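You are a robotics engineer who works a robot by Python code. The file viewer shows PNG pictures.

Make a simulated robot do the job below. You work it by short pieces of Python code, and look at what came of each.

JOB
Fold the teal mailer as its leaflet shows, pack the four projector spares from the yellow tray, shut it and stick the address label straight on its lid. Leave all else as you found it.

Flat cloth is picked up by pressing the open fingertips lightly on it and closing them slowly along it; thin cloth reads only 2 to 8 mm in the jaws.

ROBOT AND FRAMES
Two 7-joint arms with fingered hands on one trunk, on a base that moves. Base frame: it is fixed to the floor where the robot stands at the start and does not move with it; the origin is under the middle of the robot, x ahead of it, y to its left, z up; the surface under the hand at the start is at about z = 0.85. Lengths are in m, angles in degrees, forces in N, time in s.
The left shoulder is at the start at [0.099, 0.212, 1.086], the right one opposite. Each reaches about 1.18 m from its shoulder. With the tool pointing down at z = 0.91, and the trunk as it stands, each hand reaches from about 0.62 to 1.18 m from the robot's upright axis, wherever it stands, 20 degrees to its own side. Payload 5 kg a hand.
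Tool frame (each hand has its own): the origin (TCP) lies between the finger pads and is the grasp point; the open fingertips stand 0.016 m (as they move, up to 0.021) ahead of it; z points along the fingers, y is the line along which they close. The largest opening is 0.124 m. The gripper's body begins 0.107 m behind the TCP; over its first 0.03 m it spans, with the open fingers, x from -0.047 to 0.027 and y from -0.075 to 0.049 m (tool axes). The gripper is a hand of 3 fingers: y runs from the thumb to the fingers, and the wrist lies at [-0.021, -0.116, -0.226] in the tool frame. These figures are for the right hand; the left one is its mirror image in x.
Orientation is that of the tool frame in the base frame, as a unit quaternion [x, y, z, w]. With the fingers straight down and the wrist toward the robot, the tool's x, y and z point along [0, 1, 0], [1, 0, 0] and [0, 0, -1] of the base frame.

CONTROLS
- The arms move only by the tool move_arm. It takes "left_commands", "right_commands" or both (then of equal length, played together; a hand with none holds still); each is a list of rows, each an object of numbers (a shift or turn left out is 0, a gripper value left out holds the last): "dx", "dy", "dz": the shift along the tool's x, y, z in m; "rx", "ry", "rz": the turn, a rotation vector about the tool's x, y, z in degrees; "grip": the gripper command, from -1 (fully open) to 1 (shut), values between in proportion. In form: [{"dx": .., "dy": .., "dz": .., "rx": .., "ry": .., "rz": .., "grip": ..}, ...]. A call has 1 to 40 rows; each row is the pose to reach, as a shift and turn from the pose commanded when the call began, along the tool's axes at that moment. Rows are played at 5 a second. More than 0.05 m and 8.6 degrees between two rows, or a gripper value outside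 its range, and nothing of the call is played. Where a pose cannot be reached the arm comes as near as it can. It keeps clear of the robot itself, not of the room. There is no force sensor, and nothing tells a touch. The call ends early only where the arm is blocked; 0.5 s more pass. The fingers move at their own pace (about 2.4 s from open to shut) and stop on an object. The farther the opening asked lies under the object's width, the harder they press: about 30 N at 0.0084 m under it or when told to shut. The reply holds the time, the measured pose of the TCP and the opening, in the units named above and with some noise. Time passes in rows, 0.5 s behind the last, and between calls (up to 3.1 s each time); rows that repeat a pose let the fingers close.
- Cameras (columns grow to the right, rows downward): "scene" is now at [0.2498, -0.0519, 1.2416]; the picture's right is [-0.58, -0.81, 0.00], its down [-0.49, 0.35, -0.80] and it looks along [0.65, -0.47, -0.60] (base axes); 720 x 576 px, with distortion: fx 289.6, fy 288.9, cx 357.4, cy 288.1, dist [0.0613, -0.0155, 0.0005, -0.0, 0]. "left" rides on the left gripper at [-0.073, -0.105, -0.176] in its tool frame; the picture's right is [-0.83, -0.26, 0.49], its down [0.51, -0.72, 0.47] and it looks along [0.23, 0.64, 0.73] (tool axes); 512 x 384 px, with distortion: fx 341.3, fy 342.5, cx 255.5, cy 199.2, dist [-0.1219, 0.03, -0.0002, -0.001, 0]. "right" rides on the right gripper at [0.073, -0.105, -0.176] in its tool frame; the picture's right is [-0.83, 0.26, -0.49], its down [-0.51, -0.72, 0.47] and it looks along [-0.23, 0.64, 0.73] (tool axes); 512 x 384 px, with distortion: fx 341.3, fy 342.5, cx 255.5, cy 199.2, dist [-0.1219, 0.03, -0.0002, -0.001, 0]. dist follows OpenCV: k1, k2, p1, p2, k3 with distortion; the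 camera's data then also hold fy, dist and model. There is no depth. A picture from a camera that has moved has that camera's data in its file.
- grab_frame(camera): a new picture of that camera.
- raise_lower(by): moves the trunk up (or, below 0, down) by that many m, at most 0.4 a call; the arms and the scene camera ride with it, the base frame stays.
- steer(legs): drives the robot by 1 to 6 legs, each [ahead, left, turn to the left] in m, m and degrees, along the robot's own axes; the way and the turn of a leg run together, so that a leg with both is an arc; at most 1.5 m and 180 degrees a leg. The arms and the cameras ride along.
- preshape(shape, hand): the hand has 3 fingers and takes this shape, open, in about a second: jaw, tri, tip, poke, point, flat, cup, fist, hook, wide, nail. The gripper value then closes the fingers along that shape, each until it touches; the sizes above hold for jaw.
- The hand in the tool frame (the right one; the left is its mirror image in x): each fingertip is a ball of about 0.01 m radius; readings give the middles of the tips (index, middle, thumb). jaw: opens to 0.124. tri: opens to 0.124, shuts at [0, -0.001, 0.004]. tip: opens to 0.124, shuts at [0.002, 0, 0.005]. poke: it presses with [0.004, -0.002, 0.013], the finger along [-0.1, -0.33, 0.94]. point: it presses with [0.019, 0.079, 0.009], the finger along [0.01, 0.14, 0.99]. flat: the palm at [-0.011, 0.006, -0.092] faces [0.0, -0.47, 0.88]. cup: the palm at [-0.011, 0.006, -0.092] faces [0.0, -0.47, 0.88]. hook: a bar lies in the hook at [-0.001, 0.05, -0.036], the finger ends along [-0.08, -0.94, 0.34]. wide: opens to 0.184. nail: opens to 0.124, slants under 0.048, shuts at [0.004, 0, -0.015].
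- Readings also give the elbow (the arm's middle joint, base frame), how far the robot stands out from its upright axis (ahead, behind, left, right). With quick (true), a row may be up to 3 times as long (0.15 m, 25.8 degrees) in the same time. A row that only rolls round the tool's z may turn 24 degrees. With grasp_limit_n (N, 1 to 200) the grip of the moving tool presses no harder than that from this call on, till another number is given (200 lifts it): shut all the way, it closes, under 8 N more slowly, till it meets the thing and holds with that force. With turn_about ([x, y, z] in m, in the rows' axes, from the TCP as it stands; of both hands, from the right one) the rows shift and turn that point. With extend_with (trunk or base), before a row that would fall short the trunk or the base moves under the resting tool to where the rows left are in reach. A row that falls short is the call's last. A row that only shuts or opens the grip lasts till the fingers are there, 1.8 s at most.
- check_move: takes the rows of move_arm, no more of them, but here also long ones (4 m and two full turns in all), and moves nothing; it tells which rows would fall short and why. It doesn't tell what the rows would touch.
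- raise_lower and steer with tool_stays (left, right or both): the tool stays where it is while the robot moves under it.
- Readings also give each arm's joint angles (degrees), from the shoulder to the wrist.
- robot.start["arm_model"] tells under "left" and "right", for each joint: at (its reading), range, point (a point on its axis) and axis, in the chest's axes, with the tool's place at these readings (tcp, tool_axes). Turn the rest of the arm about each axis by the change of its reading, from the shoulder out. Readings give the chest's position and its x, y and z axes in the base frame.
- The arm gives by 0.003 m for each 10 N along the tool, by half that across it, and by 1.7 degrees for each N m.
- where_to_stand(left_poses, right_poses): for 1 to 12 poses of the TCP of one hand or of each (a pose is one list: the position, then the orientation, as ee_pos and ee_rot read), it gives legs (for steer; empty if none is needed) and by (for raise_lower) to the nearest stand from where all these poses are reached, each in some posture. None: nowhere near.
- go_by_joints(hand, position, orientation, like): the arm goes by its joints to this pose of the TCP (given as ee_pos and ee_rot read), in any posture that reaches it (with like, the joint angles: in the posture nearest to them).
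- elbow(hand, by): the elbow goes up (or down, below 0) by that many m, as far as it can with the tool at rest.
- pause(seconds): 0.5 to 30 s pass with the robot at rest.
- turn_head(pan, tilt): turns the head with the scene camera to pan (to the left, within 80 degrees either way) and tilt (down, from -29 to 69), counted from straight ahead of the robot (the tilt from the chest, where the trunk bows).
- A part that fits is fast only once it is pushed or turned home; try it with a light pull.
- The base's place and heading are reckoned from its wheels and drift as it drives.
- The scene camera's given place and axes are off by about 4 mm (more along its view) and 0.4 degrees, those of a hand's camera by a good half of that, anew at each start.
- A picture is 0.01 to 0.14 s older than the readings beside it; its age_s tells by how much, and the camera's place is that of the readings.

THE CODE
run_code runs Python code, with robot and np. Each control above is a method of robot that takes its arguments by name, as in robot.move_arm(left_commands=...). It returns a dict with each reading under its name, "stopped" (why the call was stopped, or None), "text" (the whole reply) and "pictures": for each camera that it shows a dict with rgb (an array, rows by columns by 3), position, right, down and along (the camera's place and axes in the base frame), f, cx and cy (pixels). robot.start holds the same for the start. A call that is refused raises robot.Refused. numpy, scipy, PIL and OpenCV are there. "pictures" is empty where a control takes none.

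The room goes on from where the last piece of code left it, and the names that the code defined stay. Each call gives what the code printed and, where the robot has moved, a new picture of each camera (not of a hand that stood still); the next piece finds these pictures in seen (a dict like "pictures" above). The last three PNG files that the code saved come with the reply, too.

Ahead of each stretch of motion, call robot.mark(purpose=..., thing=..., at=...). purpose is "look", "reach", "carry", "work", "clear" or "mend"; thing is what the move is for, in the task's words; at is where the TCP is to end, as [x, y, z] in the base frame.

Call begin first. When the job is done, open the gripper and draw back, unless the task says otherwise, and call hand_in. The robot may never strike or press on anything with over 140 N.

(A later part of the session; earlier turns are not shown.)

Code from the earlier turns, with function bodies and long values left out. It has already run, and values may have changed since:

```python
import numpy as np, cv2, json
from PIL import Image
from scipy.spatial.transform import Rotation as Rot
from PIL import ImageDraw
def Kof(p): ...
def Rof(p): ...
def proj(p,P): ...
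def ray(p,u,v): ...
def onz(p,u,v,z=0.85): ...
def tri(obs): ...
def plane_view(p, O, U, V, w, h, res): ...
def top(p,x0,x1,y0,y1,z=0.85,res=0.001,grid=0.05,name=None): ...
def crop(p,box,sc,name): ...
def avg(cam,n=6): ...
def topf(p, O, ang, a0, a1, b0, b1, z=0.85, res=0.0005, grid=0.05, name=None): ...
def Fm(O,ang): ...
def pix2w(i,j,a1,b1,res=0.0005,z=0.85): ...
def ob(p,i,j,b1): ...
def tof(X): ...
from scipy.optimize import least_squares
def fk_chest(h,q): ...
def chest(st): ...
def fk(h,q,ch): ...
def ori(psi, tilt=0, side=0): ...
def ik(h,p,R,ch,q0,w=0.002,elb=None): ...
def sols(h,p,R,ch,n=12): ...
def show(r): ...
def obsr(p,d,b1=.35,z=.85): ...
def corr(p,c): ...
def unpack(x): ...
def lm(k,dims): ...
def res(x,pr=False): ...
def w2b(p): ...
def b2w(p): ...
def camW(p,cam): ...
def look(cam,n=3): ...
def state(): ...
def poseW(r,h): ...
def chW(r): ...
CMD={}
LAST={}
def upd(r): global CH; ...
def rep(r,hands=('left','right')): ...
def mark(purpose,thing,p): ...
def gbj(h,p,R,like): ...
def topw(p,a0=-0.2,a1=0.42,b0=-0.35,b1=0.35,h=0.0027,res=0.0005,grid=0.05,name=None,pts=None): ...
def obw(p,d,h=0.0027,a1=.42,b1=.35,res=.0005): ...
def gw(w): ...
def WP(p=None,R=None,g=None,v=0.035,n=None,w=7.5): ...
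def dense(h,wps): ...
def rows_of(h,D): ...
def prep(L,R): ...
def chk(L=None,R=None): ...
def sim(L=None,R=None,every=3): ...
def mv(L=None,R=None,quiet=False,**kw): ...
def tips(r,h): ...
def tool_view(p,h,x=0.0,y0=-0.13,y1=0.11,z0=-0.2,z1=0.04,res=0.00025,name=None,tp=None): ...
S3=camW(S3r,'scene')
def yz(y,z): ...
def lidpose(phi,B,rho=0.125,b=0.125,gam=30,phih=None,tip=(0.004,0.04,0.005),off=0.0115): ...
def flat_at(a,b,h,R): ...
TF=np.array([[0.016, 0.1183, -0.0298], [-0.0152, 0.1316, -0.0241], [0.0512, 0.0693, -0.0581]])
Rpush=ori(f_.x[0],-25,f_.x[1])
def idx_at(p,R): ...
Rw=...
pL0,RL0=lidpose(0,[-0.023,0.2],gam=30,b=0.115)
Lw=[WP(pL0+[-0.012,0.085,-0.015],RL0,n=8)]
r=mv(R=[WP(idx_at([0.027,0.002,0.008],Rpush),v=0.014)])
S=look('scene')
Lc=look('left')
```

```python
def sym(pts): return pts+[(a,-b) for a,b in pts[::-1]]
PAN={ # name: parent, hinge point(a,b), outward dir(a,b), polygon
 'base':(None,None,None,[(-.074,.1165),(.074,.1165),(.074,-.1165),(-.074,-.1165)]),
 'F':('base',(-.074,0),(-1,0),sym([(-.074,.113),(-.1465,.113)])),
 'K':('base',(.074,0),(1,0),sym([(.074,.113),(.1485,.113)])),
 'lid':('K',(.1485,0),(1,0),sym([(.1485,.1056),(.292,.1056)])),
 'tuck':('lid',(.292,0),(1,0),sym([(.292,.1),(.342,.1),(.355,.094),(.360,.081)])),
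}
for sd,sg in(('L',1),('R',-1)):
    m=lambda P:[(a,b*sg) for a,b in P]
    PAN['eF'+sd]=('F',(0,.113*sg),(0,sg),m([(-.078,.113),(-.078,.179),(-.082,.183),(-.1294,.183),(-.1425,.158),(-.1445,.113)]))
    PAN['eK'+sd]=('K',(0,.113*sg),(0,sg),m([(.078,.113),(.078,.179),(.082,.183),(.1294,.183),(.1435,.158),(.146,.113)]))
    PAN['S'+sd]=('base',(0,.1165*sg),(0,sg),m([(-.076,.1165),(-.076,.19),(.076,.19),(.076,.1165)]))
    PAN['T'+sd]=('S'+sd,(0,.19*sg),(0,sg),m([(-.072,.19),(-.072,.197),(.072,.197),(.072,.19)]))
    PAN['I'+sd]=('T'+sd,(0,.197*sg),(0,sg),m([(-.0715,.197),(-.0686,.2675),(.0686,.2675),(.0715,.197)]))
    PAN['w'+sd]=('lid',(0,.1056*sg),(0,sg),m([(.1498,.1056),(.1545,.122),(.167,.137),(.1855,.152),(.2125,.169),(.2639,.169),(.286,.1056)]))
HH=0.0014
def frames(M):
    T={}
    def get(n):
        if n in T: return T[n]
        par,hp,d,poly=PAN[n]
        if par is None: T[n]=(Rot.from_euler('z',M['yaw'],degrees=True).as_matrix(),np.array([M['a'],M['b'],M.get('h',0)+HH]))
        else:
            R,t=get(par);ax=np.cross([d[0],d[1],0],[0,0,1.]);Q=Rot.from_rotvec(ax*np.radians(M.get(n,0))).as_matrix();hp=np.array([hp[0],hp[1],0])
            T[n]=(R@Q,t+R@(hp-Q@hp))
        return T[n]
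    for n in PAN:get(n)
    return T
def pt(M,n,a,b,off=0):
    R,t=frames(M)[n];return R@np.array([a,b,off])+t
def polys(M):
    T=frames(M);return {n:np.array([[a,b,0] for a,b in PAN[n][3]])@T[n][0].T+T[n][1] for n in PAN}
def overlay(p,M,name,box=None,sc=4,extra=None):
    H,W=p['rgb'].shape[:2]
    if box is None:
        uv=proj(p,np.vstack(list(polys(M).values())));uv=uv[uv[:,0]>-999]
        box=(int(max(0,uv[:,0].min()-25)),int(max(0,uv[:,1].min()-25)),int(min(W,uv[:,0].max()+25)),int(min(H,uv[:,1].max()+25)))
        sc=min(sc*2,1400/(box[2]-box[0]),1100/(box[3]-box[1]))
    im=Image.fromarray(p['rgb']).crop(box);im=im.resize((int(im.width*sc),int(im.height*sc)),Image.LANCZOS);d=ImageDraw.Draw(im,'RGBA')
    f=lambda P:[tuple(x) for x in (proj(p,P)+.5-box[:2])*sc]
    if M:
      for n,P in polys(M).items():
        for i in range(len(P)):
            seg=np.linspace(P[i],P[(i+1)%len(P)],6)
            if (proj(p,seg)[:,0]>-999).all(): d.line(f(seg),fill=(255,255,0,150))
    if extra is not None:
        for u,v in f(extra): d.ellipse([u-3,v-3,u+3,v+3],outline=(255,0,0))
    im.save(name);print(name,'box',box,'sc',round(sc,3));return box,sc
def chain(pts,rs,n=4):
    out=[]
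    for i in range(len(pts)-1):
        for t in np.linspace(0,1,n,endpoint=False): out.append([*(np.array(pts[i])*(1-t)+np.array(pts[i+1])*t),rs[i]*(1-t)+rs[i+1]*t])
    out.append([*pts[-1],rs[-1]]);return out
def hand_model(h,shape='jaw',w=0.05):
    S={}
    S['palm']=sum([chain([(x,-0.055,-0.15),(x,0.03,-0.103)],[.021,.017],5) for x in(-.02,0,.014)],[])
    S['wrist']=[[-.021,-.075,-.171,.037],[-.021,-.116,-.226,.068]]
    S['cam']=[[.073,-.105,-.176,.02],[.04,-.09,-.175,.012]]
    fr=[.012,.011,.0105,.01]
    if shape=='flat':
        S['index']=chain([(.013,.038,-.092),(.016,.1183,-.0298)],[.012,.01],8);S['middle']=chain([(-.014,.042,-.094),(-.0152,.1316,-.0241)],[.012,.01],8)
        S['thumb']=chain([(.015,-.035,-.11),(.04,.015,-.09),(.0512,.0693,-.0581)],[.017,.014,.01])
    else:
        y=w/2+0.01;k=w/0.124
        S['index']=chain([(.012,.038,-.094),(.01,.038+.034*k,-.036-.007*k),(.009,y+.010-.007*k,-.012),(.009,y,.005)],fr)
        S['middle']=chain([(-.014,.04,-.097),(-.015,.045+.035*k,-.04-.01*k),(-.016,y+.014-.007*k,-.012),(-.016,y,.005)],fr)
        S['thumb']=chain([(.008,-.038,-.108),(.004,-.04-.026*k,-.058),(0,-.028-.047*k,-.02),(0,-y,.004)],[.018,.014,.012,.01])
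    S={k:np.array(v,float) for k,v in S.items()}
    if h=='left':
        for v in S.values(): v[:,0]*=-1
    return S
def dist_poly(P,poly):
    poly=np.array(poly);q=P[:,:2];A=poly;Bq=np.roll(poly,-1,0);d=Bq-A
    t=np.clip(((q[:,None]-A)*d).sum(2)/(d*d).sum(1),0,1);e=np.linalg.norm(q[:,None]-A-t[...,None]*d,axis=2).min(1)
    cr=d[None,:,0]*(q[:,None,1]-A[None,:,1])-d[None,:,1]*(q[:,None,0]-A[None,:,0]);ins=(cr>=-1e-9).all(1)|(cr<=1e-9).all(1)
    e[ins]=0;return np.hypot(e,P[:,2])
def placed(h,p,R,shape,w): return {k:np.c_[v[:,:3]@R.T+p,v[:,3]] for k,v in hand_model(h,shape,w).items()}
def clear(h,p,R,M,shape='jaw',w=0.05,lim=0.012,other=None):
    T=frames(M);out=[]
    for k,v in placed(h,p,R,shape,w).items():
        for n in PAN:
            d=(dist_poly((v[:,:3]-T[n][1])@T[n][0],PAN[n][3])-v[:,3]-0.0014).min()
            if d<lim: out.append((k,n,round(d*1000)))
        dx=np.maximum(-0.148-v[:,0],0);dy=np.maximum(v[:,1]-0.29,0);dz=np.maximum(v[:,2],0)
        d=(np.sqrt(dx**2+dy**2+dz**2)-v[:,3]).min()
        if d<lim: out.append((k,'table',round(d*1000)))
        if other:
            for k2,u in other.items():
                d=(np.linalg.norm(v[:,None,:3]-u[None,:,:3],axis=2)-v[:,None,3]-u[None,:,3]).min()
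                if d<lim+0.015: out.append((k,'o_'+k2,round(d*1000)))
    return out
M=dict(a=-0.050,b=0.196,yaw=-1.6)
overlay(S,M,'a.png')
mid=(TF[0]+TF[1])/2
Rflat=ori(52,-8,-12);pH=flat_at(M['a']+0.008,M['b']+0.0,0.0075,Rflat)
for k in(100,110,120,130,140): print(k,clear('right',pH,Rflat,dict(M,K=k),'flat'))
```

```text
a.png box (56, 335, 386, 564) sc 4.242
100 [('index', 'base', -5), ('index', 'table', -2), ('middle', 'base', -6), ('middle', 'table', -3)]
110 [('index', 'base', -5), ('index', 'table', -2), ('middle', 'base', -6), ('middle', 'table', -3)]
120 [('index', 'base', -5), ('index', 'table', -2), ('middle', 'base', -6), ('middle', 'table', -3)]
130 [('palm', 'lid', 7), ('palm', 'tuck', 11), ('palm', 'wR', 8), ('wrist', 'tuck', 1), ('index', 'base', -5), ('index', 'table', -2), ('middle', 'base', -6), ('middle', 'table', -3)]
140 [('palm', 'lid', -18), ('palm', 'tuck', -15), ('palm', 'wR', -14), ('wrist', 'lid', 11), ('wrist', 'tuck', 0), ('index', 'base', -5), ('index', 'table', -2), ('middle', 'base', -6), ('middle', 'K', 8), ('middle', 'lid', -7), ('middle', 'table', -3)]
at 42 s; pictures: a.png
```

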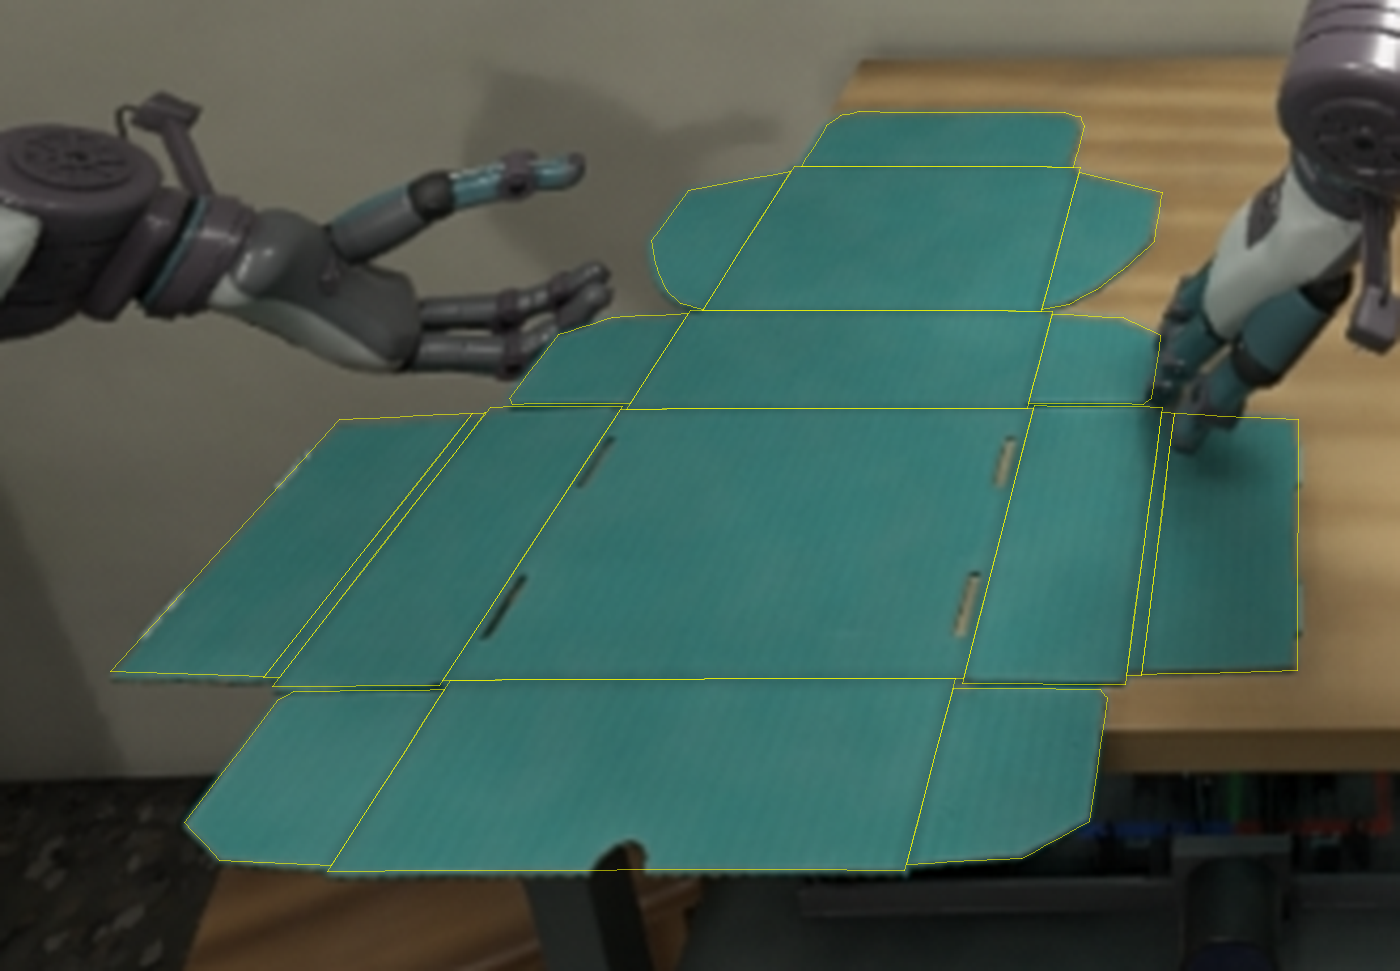

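```python
def toW(M,p,R=None):
    Q=Rot.from_euler('z',M['yaw'],degrees=True).as_matrix();P=Q@np.array(p,float)+[M['a'],M['b'],0]
    return P if R is None else (P,Q@R)
def lidp(M,phi,rho=0.125,off=0.0114):
    b=np.interp(phi,[0,12,35],[0.122,0.122,0.108]);gam=np.interp(phi,[0,30,90,130],[30,25,-12,-12])
    p,R=lidpose(phi,[0,0],rho=rho,b=b,gam=gam,phih=np.interp(phi,[0,90,130],[0,82,105]),tip=(0.003,0.0443,0.0047),off=off)
    return toW(M,p+[-0.001,0,0.0024],R)
oth=placed('right',pH,Rflat,'flat',0)
for phi in(0,15,30,50,70,90,100,110,120,130):
    p,R=lidp(M,phi);print(phi,p.round(3),clear('left',p,R,dict(M,K=phi),'jaw',0.07,other=oth))
p,R=lidp(M,0)
Lw=[WP(p+[0,0,-0.015],R,v=0.025)]+[WP(*lidp(M,f)) for f in np.arange(0,121,6)]
Rw=[WP(CMD['right'][0]+[0.003,-0.006,0.02],n=1),WP(pH+[0,0,0.025],Rflat,v=0.04),WP(pH,n=2)]
sim(Lw,Rw);chk(Lw,Rw)
```

```text
0 [0.153 0.318 0.034] [('palm', 'eKL', 6), ('index', 'wL', 1), ('middle', 'lid', 4), ('middle', 'eKL', 10), ('middle', 'wL', 1), ('middle', 'table', 6)]
15 [0.141 0.316 0.066] [('palm', 'eKL', 7), ('index', 'lid', 12), ('index', 'wL', 1), ('middle', 'lid', 3), ('middle', 'eKL', 11), ('middle', 'wL', 0)]
30 [0.121 0.308 0.094] [('palm', 'eKL', 3), ('index', 'lid', 5), ('index', 'wL', 1), ('middle', 'lid', 0), ('middle', 'eKL', 10), ('middle', 'wL', 0)]
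50 [0.086 0.305 0.122] [('index', 'lid', 2), ('index', 'wL', 2), ('middle', 'lid', 0), ('middle', 'wL', 0)]
70 [0.042 0.306 0.137] [('index', 'lid', 2), ('index', 'wL', 2), ('middle', 'lid', -1), ('middle', 'wL', -1)]
90 [-0.005  0.307  0.136] [('index', 'lid', 2), ('index', 'wL', 2), ('middle', 'lid', 0), ('middle', 'wL', -1)]
100 [-0.027  0.307  0.132] [('index', 'lid', 3), ('index', 'wL', 3), ('middle', 'lid', -1), ('middle', 'wL', -2)]
110 [-0.049  0.308  0.124] [('index', 'lid', 4), ('index', 'wL', 4), ('middle', 'lid', -2), ('middle', 'wL', -3)]
120 [-0.07   0.309  0.112] [('index', 'lid', 5), ('index', 'wL', 5), ('middle', 'lid', -2), ('middle', 'wL', -4)]
130 [-0.088  0.309  0.097] [('index', 'lid', 6), ('index', 'wL', 6), ('middle', 'lid', -3), ('middle', 'wL', -5)]
left 0 [0.163 0.384 0.014] [ 94.  54. -81.  51. 142. -59.  92.] e 0.0 0.0 elb [-0.39  0.52  0.26] wr [0.03 0.57 0.13]
left 3 [0.153 0.318 0.019] [ 95.  55. -83.  62. 139. -52.  98.] e 0.0 0.0 elb [-0.4   0.52  0.26] wr [0.03 0.51 0.14]
left 6 [0.144 0.318 0.06 ] [ 92.  59. -78.  68. 142. -47.  88.] e 0.0 0.0 elb [-0.42  0.54  0.26] wr [0.01 0.51 0.15]
left 9 [0.121 0.308 0.094] [ 85.  62. -69.  74. 148. -41.  70.] e 0.0 0.0 elb [-0.46  0.56  0.25] wr [-0.03  0.51  0.14]
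left 12 [0.09  0.305 0.12 ] [ 80.  63. -61.  75. 151. -45.  48.] e 0.0 0.0 elb [-0.47  0.56  0.24] wr [-0.04  0.52  0.15]
left 15 [0.051 0.306 0.135] [ 75.  65. -55.  79. 151. -47.  29.] e 0.0 0.0 elb [-0.49  0.57  0.24] wr [-0.06  0.53  0.17]
left 18 [0.009 0.307 0.138] [ 69.  69. -50.  85. 152. -45.  10.] e 0.0 0.0 elb [-0.53  0.59  0.25] wr [-0.09  0.54  0.18]
left 21 [-0.032  0.308  0.131] [ 57.  73. -41.  91. 161. -40. -10.] e 0.0 0.0 elb [-0.57  0.6   0.25] wr [-0.14  0.54  0.16]
left 24 [-0.07   0.309  0.112] [ 37.  70. -22.  94. 164. -41. -25.] e 0.0 0.0 elb [-0.61  0.59  0.21] wr [-0.18  0.54  0.12]
right 0 [ 0.004 -0.121  0.055] [ 122.   32. -105.  100.   72.  -64.   -2.] e 0.0 0.0 elb [-0.26 -0.5   0.4 ] wr [-0.06 -0.11  0.3 ]
right 3 [-0.049 -0.029  0.041] [ 119.   27. -103.  105.   65.  -64.   19.] e 0.0 0.0 elb [-0.24 -0.46  0.38] wr [-0.11 -0.05  0.29]
right 6 [-0.101  0.063  0.028] [ 115.   21. -100.  109.   56.  -66.   38.] e 0.0 0.0 elb [-0.22 -0.41  0.35] wr [-0.17  0.02  0.27]
right 9 [-0.119  0.094 -0.002] [ 112.   18. -101.  108.   51.  -66.   45.] e 0.0 0.0 elb [-0.22 -0.39  0.32] wr [-0.19  0.05  0.24]
right 12 [-0.119  0.094 -0.002] [ 112.   18. -101.  108.   51.  -66.   45.] e 0.0 0.0 elb [-0.22 -0.39  0.32] wr [-0.19  0.05  0.24]
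right 15 [-0.119  0.094 -0.002] [ 112.   18. -101.  108.   51.  -66.   45.] e 0.0 0.0 elb [-0.22 -0.39  0.32] wr [-0.19  0.05  0.24]
right 18 [-0.119  0.094 -0.002] [ 112.   18. -101.  108.   51.  -66.   45.] e 0.0 0.0 elb [-0.22 -0.39  0.32] wr [-0.19  0.05  0.24]
right 21 [-0.119  0.094 -0.002] [ 112.   18. -101.  108.   51.  -66.   45.] e 0.0 0.0 elb [-0.22 -0.39  0.32] wr [-0.19  0.05  0.24]
right 24 [-0.119  0.094 -0.002] [ 112.   18. -101.  108.   51.  -66.   45.] e 0.0 0.0 elb [-0.22 -0.39  0.32] wr [-0.19  0.05  0.24]
25 rows: every row is in reach
left fingertips at the last pose, as now bent (base frame): [[0.802, 0.108, 0.977], [0.809, 0.111, 0.953], [0.721, 0.141, 0.954]]
right fingertips at the last pose, as now bent (base frame): [[0.74, 0.024, 0.858], [0.768, 0.003, 0.857], [0.681, 0.034, 0.885]]
at 42 s; pictures: scene
```

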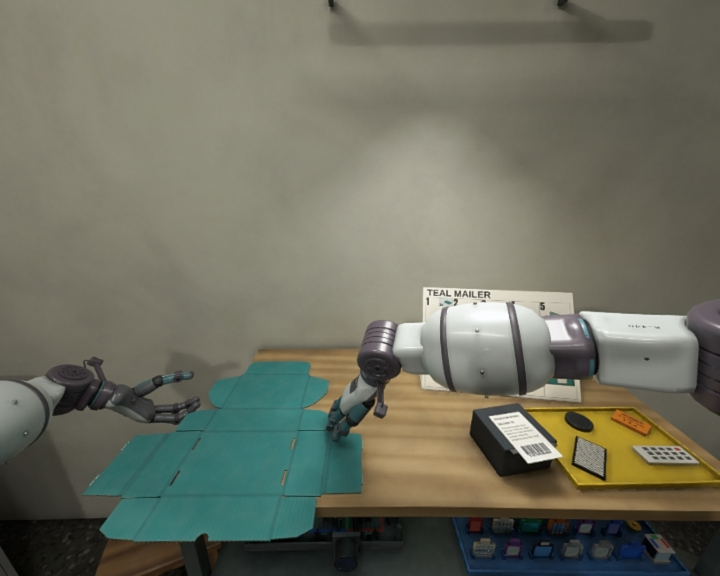

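```python
def lidp(M,phi,off=0.0114):
    b=np.interp(phi,[0,12,35],[0.122,0.122,0.108]);gam=np.interp(phi,[0,30,90,130],[22,18,-12,-12]);rho=np.interp(phi,[0,30,70],[.135,.135,.12])
    p,R=lidpose(phi,[0,0],rho=rho,b=b,gam=gam,phih=np.interp(phi,[0,90,130],[0,82,105]),tip=(0.003,0.0443,0.0047),off=off)
    return toW(M,p+[-0.001,0,0.0024],R)
p,R=lidp(M,0)
print(clear('left',p+[0,0,-0.015],R,M,'jaw',0.07,lim=0.02))
mark('reach','lid of the mailer and its base',p)
r=mv([WP(p+[0,0,-0.015],R,n=8)],Rw);print(tips(r,'right'),tips(r,'left'))
mark('work','fold up the back wall',lidp(M,110)[0])
r=mv(L=[WP(*lidp(M,f)) for f in np.arange(0,43,6)])
S=look('scene');overlay(S,dict(M,K=42),'a.png')
```

```text
[('index', 'wL', 16), ('index', 'table', 16), ('middle', 'lid', 18), ('middle', 'wL', 16), ('middle', 'table', 7)]
t 44.2 stopped None
  left [0.1629 0.3177 0.0184] err mm [-0.5  0.2 -0.9] deg [ 0.1 -0.2 -0.2] w 0.0696 q [95, 49, -80, 50, 139, -65, 89] elb [-0.36  0.49  0.26]
  right [-0.1181  0.095  -0.0008] err mm [0.6 0.9 0.7] deg [ 0.5 -0.7 -0.1] w 0.0 q [112, 18, -101, 108, 50, -65, 46] elb [-0.22 -0.39  0.32]
[[-0.0568  0.2027  0.0114]
 [-0.0241  0.1932  0.0104]
 [-0.1185  0.1921  0.0363]] [[ 0.1735  0.3168 -0.0253]
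 [ 0.15    0.3076 -0.0264]
 [ 0.1651  0.3142  0.0648]]
t 46.3 stopped None
  left [0.1049 0.3066 0.1163] err mm [-0.9  1.7  0.1] deg [ 0.2 -0.1  0.1] w 0.0696 q [83, 60, -62, 71, 144, -51, 56] elb [-0.45  0.55  0.24]
  right [-0.1175  0.0946 -0.0002] err mm [1.2 0.5 1.3] deg [ 1.1 -1.   0.1] w 0.1191 q [112, 18, -101, 109, 49, -65, 46] elb [-0.22 -0.39  0.32]
a.png box (57, 295, 386, 565) sc 4.074
at 46 s; pictures: scene, right, left, a.png
```

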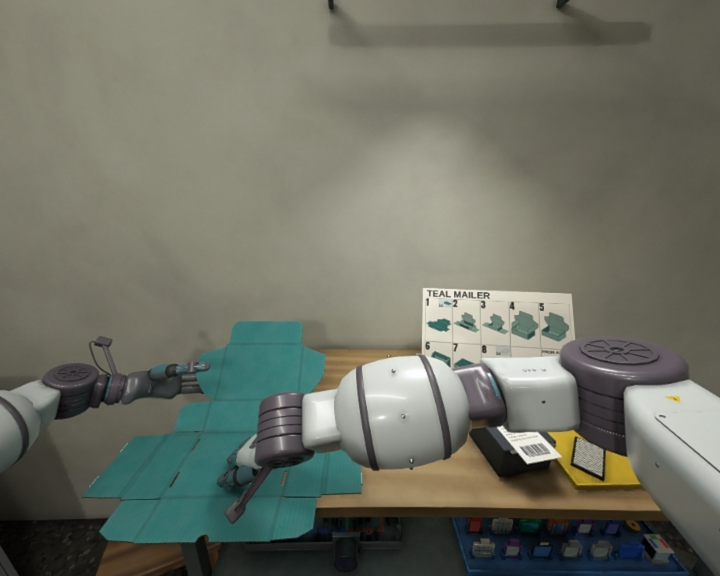

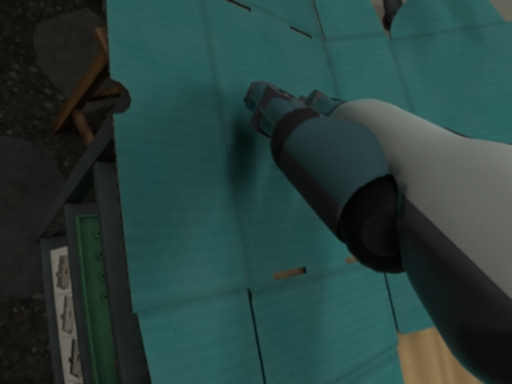

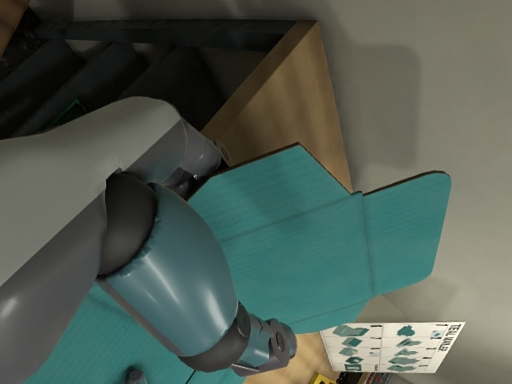

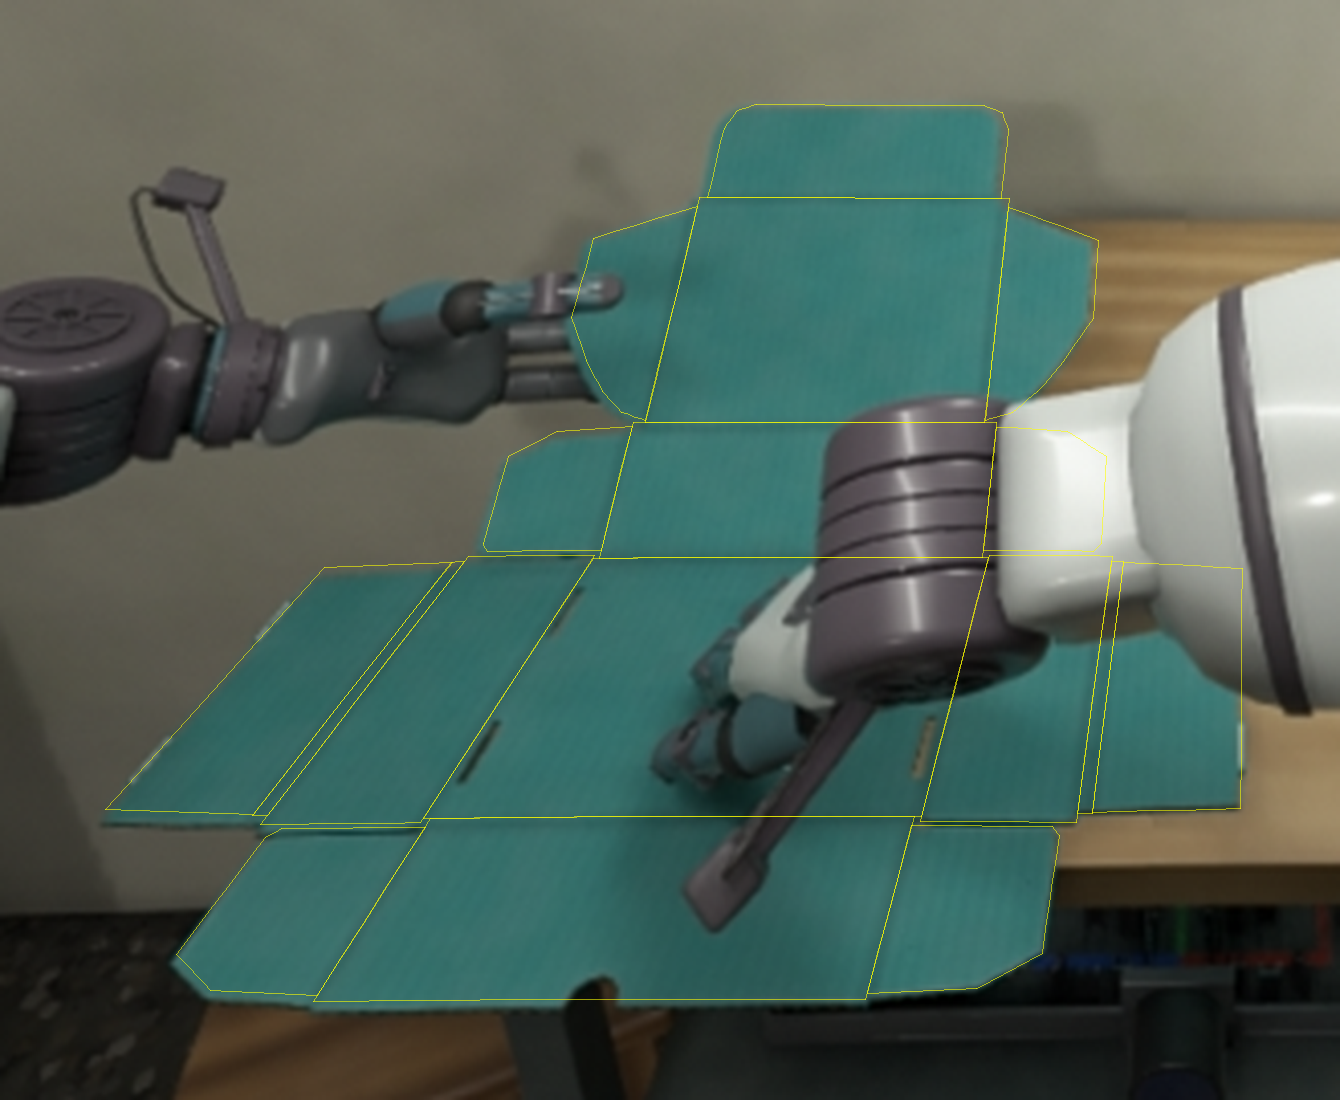

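```python
M.update(a=-0.0515,b=0.197)
r=mv(L=[WP(*lidp(M,f)) for f in np.arange(48,85,6)],R=[WP(pH+[0,0,-0.003],n=2)])
S=look('scene');overlay(S,dict(M,K=84),'a.png');Lc=look('left');overlay(Lc,dict(M,K=84),'b.png')
print(tips(r,'right'))
```

```text
t 48.2 stopped None
  left [0.0062 0.3076 0.1341] err mm [-1.1 -0.   0.6] deg [ 0.  -0.2 -0. ] w 0.0695 q [62, 67, -40, 85, 145, -47, 13] elb [-0.53  0.58  0.23]
  right [-0.1188  0.0951 -0.0013] err mm [-0.2  1.   3.2] deg [ 1.4 -1.2  0.6] w 0.0 q [111, 18, -101, 109, 49, -65, 46] elb [-0.22 -0.39  0.32]
a.png box (56, 295, 385, 566) sc 4.059
b.png box (0, 87, 512, 384) sc 2.734
[[-0.0593  0.2028  0.0123]
 [-0.0271  0.1913  0.0107]
 [-0.1206  0.1916  0.0372]]
at 48 s; pictures: scene, right, left, a.png, b.png
```

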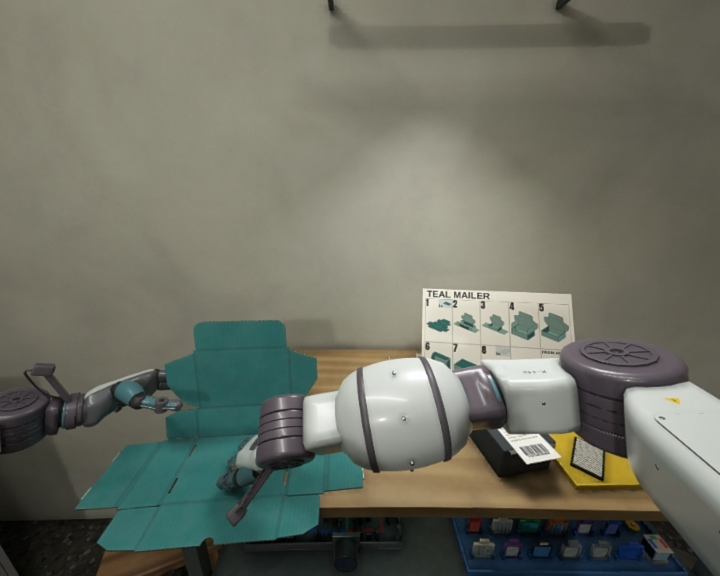

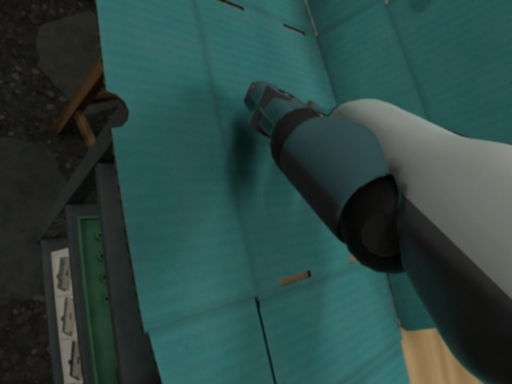

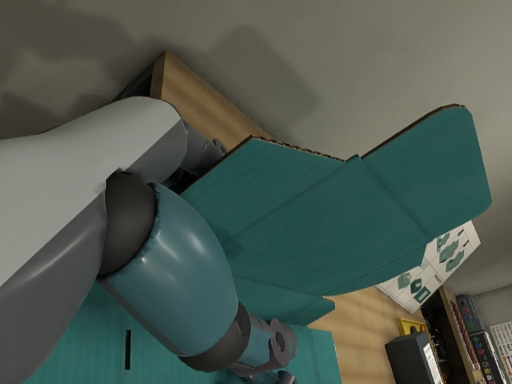

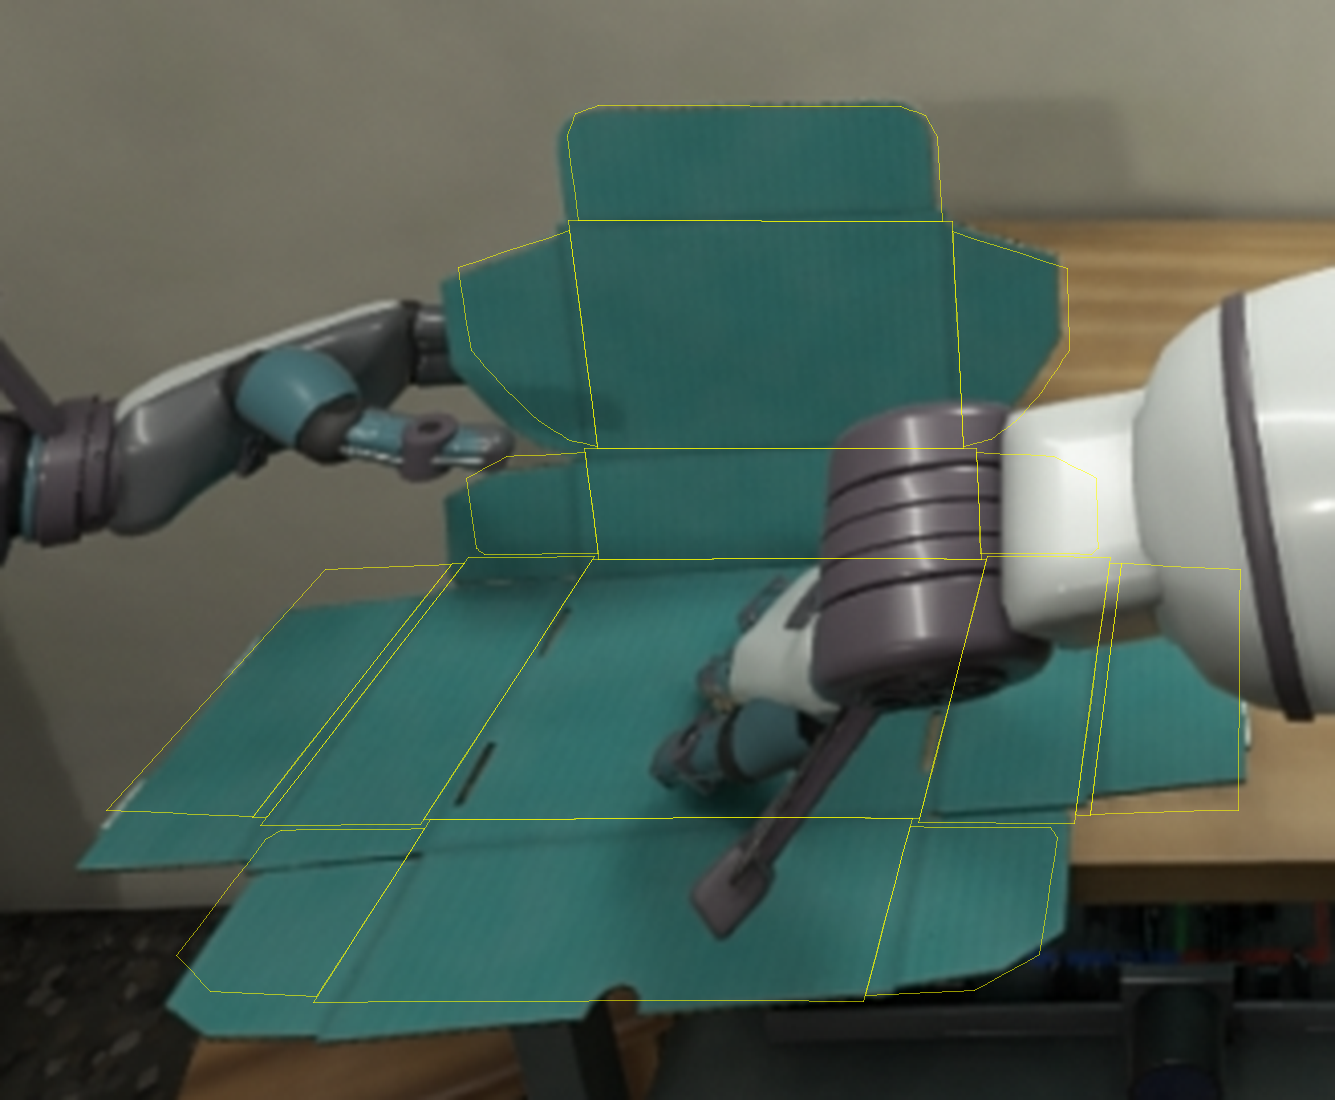

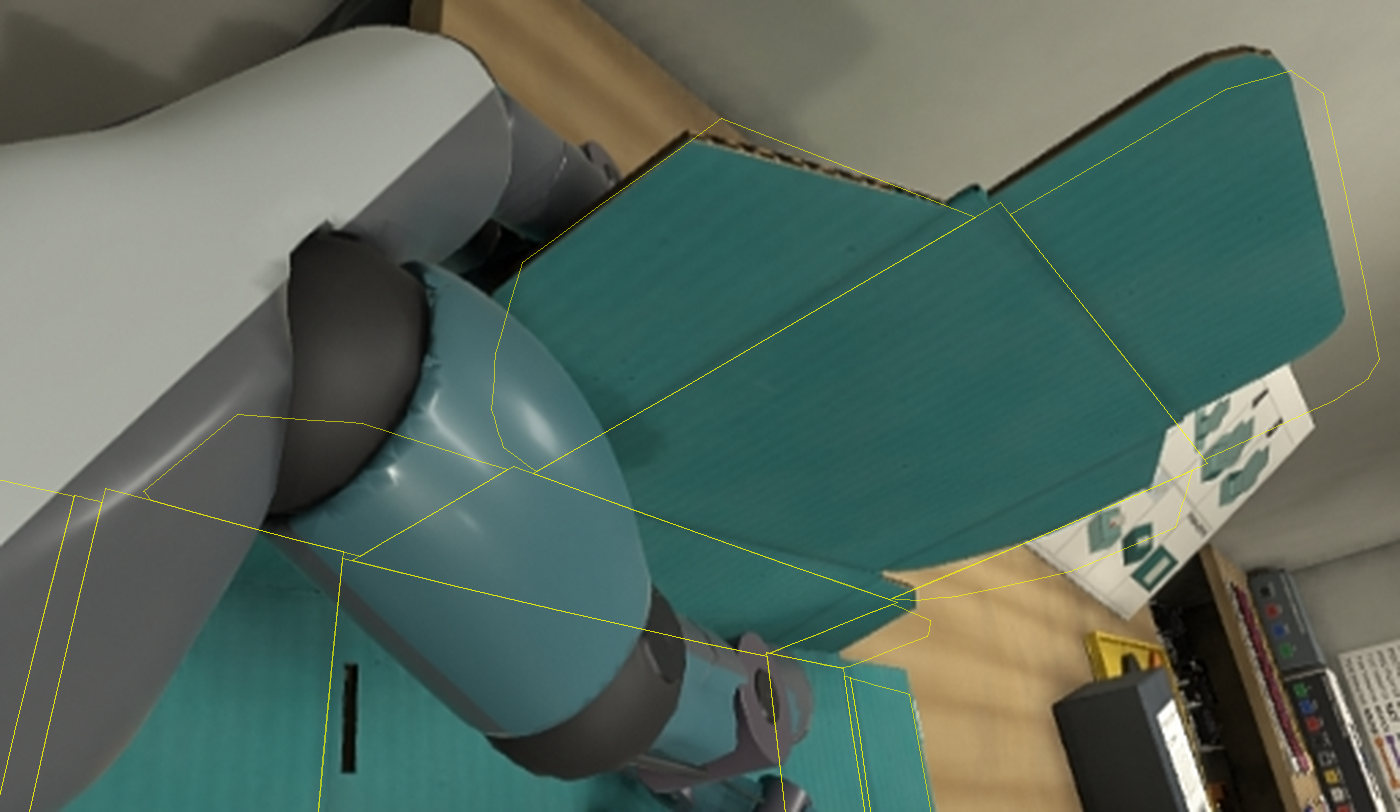

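```python
def fitM(M,free,views,pr=True):
    def rs(x):
        m=dict(M,**dict(zip(free,x)));T=frames(m);out=[]
        for p,box,sc,obs in views:
            P=np.array([T[n][0]@[a,b,0]+T[n][1] for n,a,b,_,_ in obs])
            uv=np.array([[u,v] for *_,u,v in obs])/sc+box[:2]-.5
            out.append((proj(p,P)-uv).ravel())
        out.append([(xi-M.get(k,0))*(0.01 if k not in 'abh' else 10) for k,xi in zip(free,x)])
        return np.concatenate(out)
    f=least_squares(rs,[M.get(k,0) for k in free],x_scale=[0.001 if k in 'abh' else 1 for k in free],loss='soft_l1')
    m=dict(M,**{k:round(float(v),4 if k in 'abh' else 1) for k,v in zip(free,f.x)})
    if pr: print(m,'res',np.round(f.fun[:-len(free)],1))
    return m
M=fitM(dict(M,K=80),['a','b','yaw','K','lid','wL','SL'],[(S,(56,295),4.059,[('IL',-.0686,.2675,78,868),('base',-.0395,.1096,475,773),('base',.0395,.1096,555,631),('IR',-.0686,-.2675,1247,780),('F',-.1465,.113,320,1040),('lid',.292,.1056,558,226),('wL',.2639,.169,441,283),('wR',.2639,-.169,1058,255),('eKL',.1294,.183,446,497)]),
 (Lc,(0,87),2.734,[('wL',.2639,.169,692,138),('lid',.292,.1056,978,190),('base',.0395,.1096,349,718),('eKR',.1294,-.183,915,597)])])
print(LAST['right_fingertips'],LAST['left_fingertips'])
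```

```text
{'a': -0.0561, 'b': 0.1961, 'yaw': 2.6, 'K': 73.4, 'lid': 10.7, 'wL': 3.0, 'SL': -1.1} res [-0.6  0.3  0.5 -0.1  0.4 -0.2  0.6 -0.4  0.  -0.3 -0.2 -0.4 -0.4 -1.   0.5 -0.9  0.7 -1.2  0.7 -0.1 -0.8  0.5 -2.1  0.3 -1.   1.1]
[[0.0158, 0.119, -0.0302], [-0.0157, 0.1305, -0.0231], [0.0512, 0.0693, -0.0581]] [[-0.0092, 0.0447, 0.0049], [0.0154, 0.0437, 0.0042], [-0.0009, -0.0464, 0.0041]]
at 48 s; pictures: none, as the robot has not moved
```

```python
def lidp2(M,phi,rho=0.105,b=0.108,gam=-20,off=0.0114,lag=15):
    p,R=lidpose(phi,[0,0],rho=rho,b=b,gam=gam,phih=phi-lag,tip=(0.003,0.0443,0.0047),off=off)
    return toW(M,p+[-0.001,0,0.0024],R)
for psi,tl,ar,br in((52,-8,-0.015,0.04),(45,0,-0.015,0.04),(55,5,-0.01,0.045)):
    Rf=ori(psi,tl,-12);c=toW(M,[ar,br,0]);ph=flat_at(c[0],c[1],0.009,Rf);oth=placed('right',ph,Rf,'flat',0)
    print(psi,tl,(TF@Rf.T)[:,2])
    for k in(120,130):
        print('  R',k,[c for c in clear('right',ph,Rf,dict(M,K=k,lid=7),'flat') if c[1] not in('base','table')])
        print('  L',k,clear('left',*lidp2(M,k+2,lag=22),dict(M,K=k,lid=7),'jaw',0.07,other=oth))
for k in(80,95,110):print('  L',k,clear('left',*lidp2(M,k+2,lag=np.interp(k,[80,120],[7,20])),dict(M,K=k,lid=7),'jaw',0.07))
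```

```text
52 -8 [0.0094 0.0086 0.0362]
  R 120 []
  L 120 [('index', 'lid', 6), ('index', 'wL', 6), ('middle', 'K', 8), ('middle', 'lid', -2), ('middle', 'eKL', 11), ('middle', 'wL', -5)]
  R 130 [('palm', 'tuck', 11), ('wrist', 'tuck', -13)]
  L 130 [('index', 'lid', 6), ('index', 'wL', 6), ('middle', 'K', 8), ('middle', 'lid', -2), ('middle', 'eKL', 11), ('middle', 'wL', -5)]
45 0 [0.0258 0.0267 0.0462]
  R 120 []
  L 120 [('index', 'lid', 6), ('index', 'wL', 6), ('middle', 'K', 8), ('middle', 'lid', -2), ('middle', 'eKL', 11), ('middle', 'wL', -5)]
  R 130 []
  L 130 [('index', 'lid', 6), ('index', 'wL', 6), ('middle', 'K', 8), ('middle', 'lid', -2), ('middle', 'eKL', 11), ('middle', 'wL', -5)]
55 5 [0.0358 0.0379 0.0519]
  R 120 [('thumb', 'F', 11)]
  L 120 [('index', 'lid', 6), ('index', 'wL', 6), ('middle', 'K', 8), ('middle', 'lid', -2), ('middle', 'eKL', 11), ('middle', 'wL', -5)]
  R 130 [('wrist', 'tuck', 9), ('thumb', 'F', 11)]
  L 130 [('index', 'lid', 6), ('index', 'wL', 6), ('middle', 'K', 8), ('middle', 'lid', -2), ('middle', 'eKL', 11), ('middle', 'wL', -5)]
  L 80 [('index', 'lid', 3), ('index', 'wL', 3), ('middle', 'K', 9), ('middle', 'lid', 0), ('middle', 'eKL', 11), ('middle', 'wL', -2)]
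  L 95 [('index', 'lid', 4), ('index', 'wL', 4), ('middle', 'K', 8), ('middle', 'lid', -1), ('middle', 'eKL', 11), ('middle', 'wL', -3)]
  L 110 [('index', 'lid', 5), ('index', 'wL', 5), ('middle', 'K', 8), ('middle', 'lid', -1), ('middle', 'eKL', 11), ('middle', 'wL', -4)]
at 48 s; pictures: none, as the robot has not moved
```

```python
Rflat=ori(44,0,-10);c=pH+ori(52,-8,-12)@mid
pH2=flat_at(c[0]-0.001,c[1],-0.004,Rflat)
for k in(110,120,128):print(k,[c for c in clear('right',pH2+[0,0,0.012],Rflat,dict(M,K=k,lid=7),'flat') if c[1] not in('base','table')])
def lp(phi): return lidp2(M,phi,rho=np.interp(phi,[78,95],[.118,.106]),gam=np.interp(phi,[78,100],[-10,-20]),lag=np.interp(phi,[78,122],[4,20]))
r=mv(R=[WP(pH2,Rflat,n=3)])
r=mv(L=[WP(*lp(f)) for f in np.arange(83,108,6)]);print(tips(r,'right'))
S=look('scene');overlay(S,dict(M,K=105,lid=7),'a.png');Lc=look('left');overlay(Lc,dict(M,K=105,lid=7),'b.png')
```

```text
110 []
120 []
128 [('wrist', 'tuck', 12)]
t 49.3 stopped None
  left [0.0059 0.307  0.1339] err mm [-1.3 -0.6  0.4] deg [-0.1 -0.1  0. ] w 0.07 q [62, 67, -40, 85, 145, -47, 13] elb [-0.54  0.58  0.22]
  right [-0.1289  0.1075 -0.024 ] err mm [0.5 1.9 6.5] deg [ 1.8 -2.2  0.3] w 0.0 q [106, 19, -102, 112, 34, -65, 60] elb [-0.23 -0.4   0.28]
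t 50.9 stopped None
  left [-0.0515  0.3087  0.1081] err mm [ 0.2  0.9 -0.5] deg [ 0.3 -0.3 -0.1] w 0.0696 q [40, 72, -23, 98, 147, -33, -7] elb [-0.61  0.6   0.23]
  right [-0.1278  0.1092 -0.024 ] err mm [1.6 3.7 6.5] deg [ 1.9 -2.4  0.1] w 0.119 q [106, 19, -102, 112, 33, -65, 60] elb [-0.23 -0.4   0.28]
[[-0.0584  0.2057  0.0099]
 [-0.0275  0.1924  0.01  ]
 [-0.1222  0.1993  0.0276]]
a.png box (49, 335, 388, 575) sc 4.13
b.png box (0, 91, 512, 384) sc 2.734
at 51 s; pictures: scene, right, left, a.png, b.png
```

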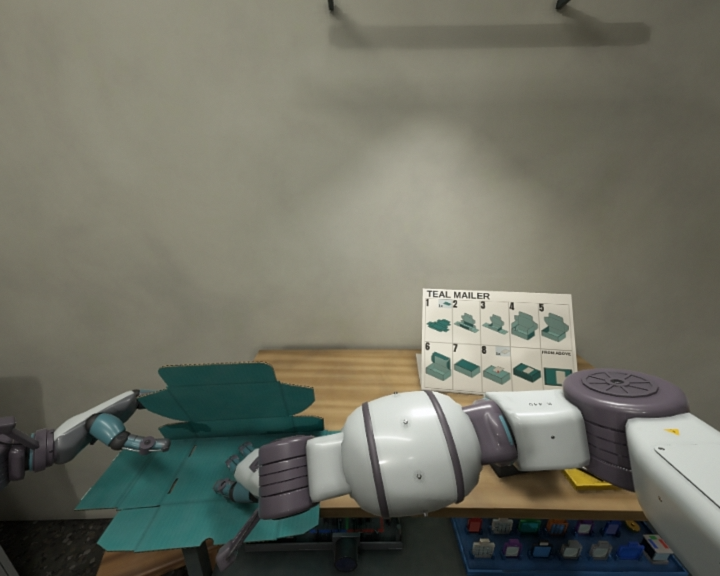

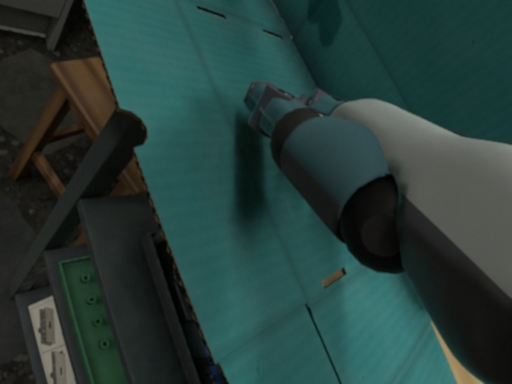

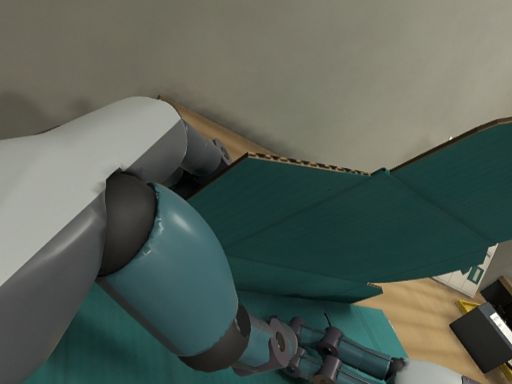

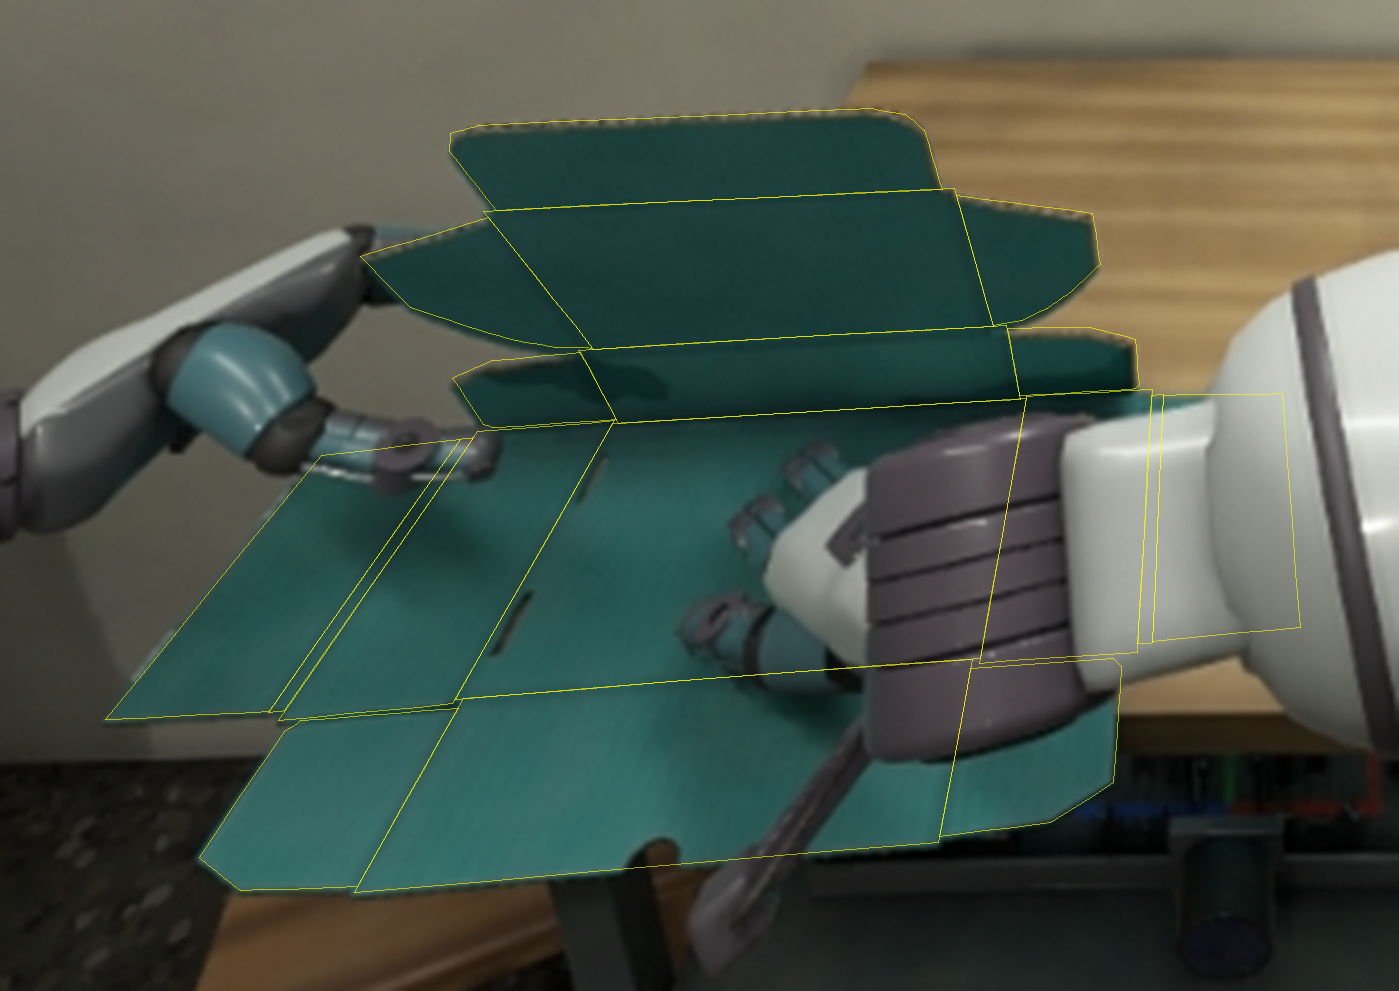

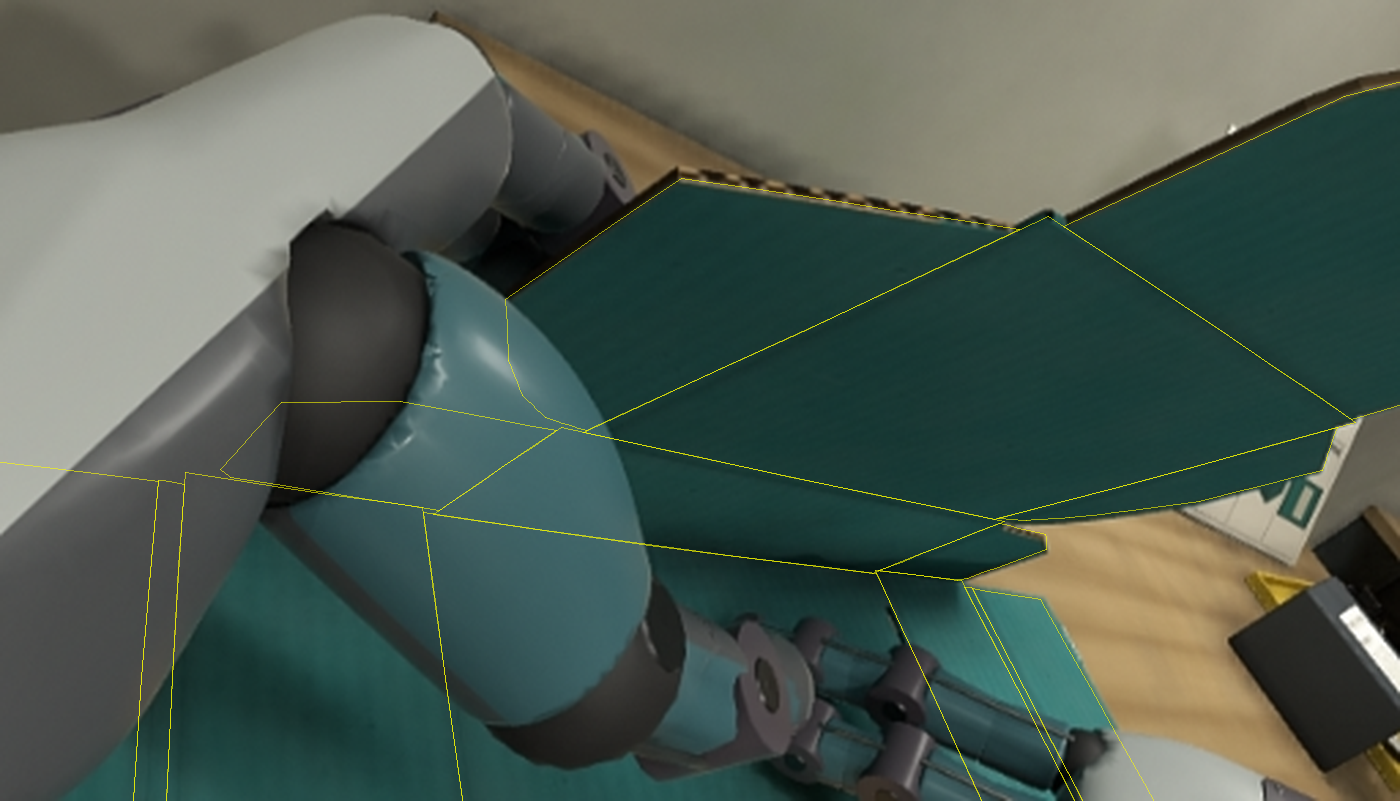

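```python
r=mv(L=[WP(*lp(112)),WP(*lp(117)),WP(n=1)]+[WP(*lp(f)) for f in(109,101,93,85,78)])
S=look('scene');overlay(S,dict(M,K=90,lid=0),'a.png');Lc=look('left');overlay(Lc,dict(M,K=90,lid=0),'b.png')
```

```text
t 53.8 stopped None
  left [0.0061 0.3116 0.1313] err mm [-0.8  0.4  1. ] deg [ 0.1 -0.1 -0.2] w 0.0701 q [56, 66, -31, 88, 136, -45, 22] elb [-0.55  0.58  0.21]
  right [-0.1281  0.1089 -0.0236] err mm [1.2 3.3 6.9] deg [ 2.3 -2.1  0.4] w 0.0 q [106, 20, -101, 112, 34, -65, 60] elb [-0.23 -0.4   0.28]
a.png box (49, 301, 388, 575) sc 4.015
b.png box (0, 150, 512, 384) sc 2.734
at 54 s; pictures: scene, right, left, a.png, b.png
```

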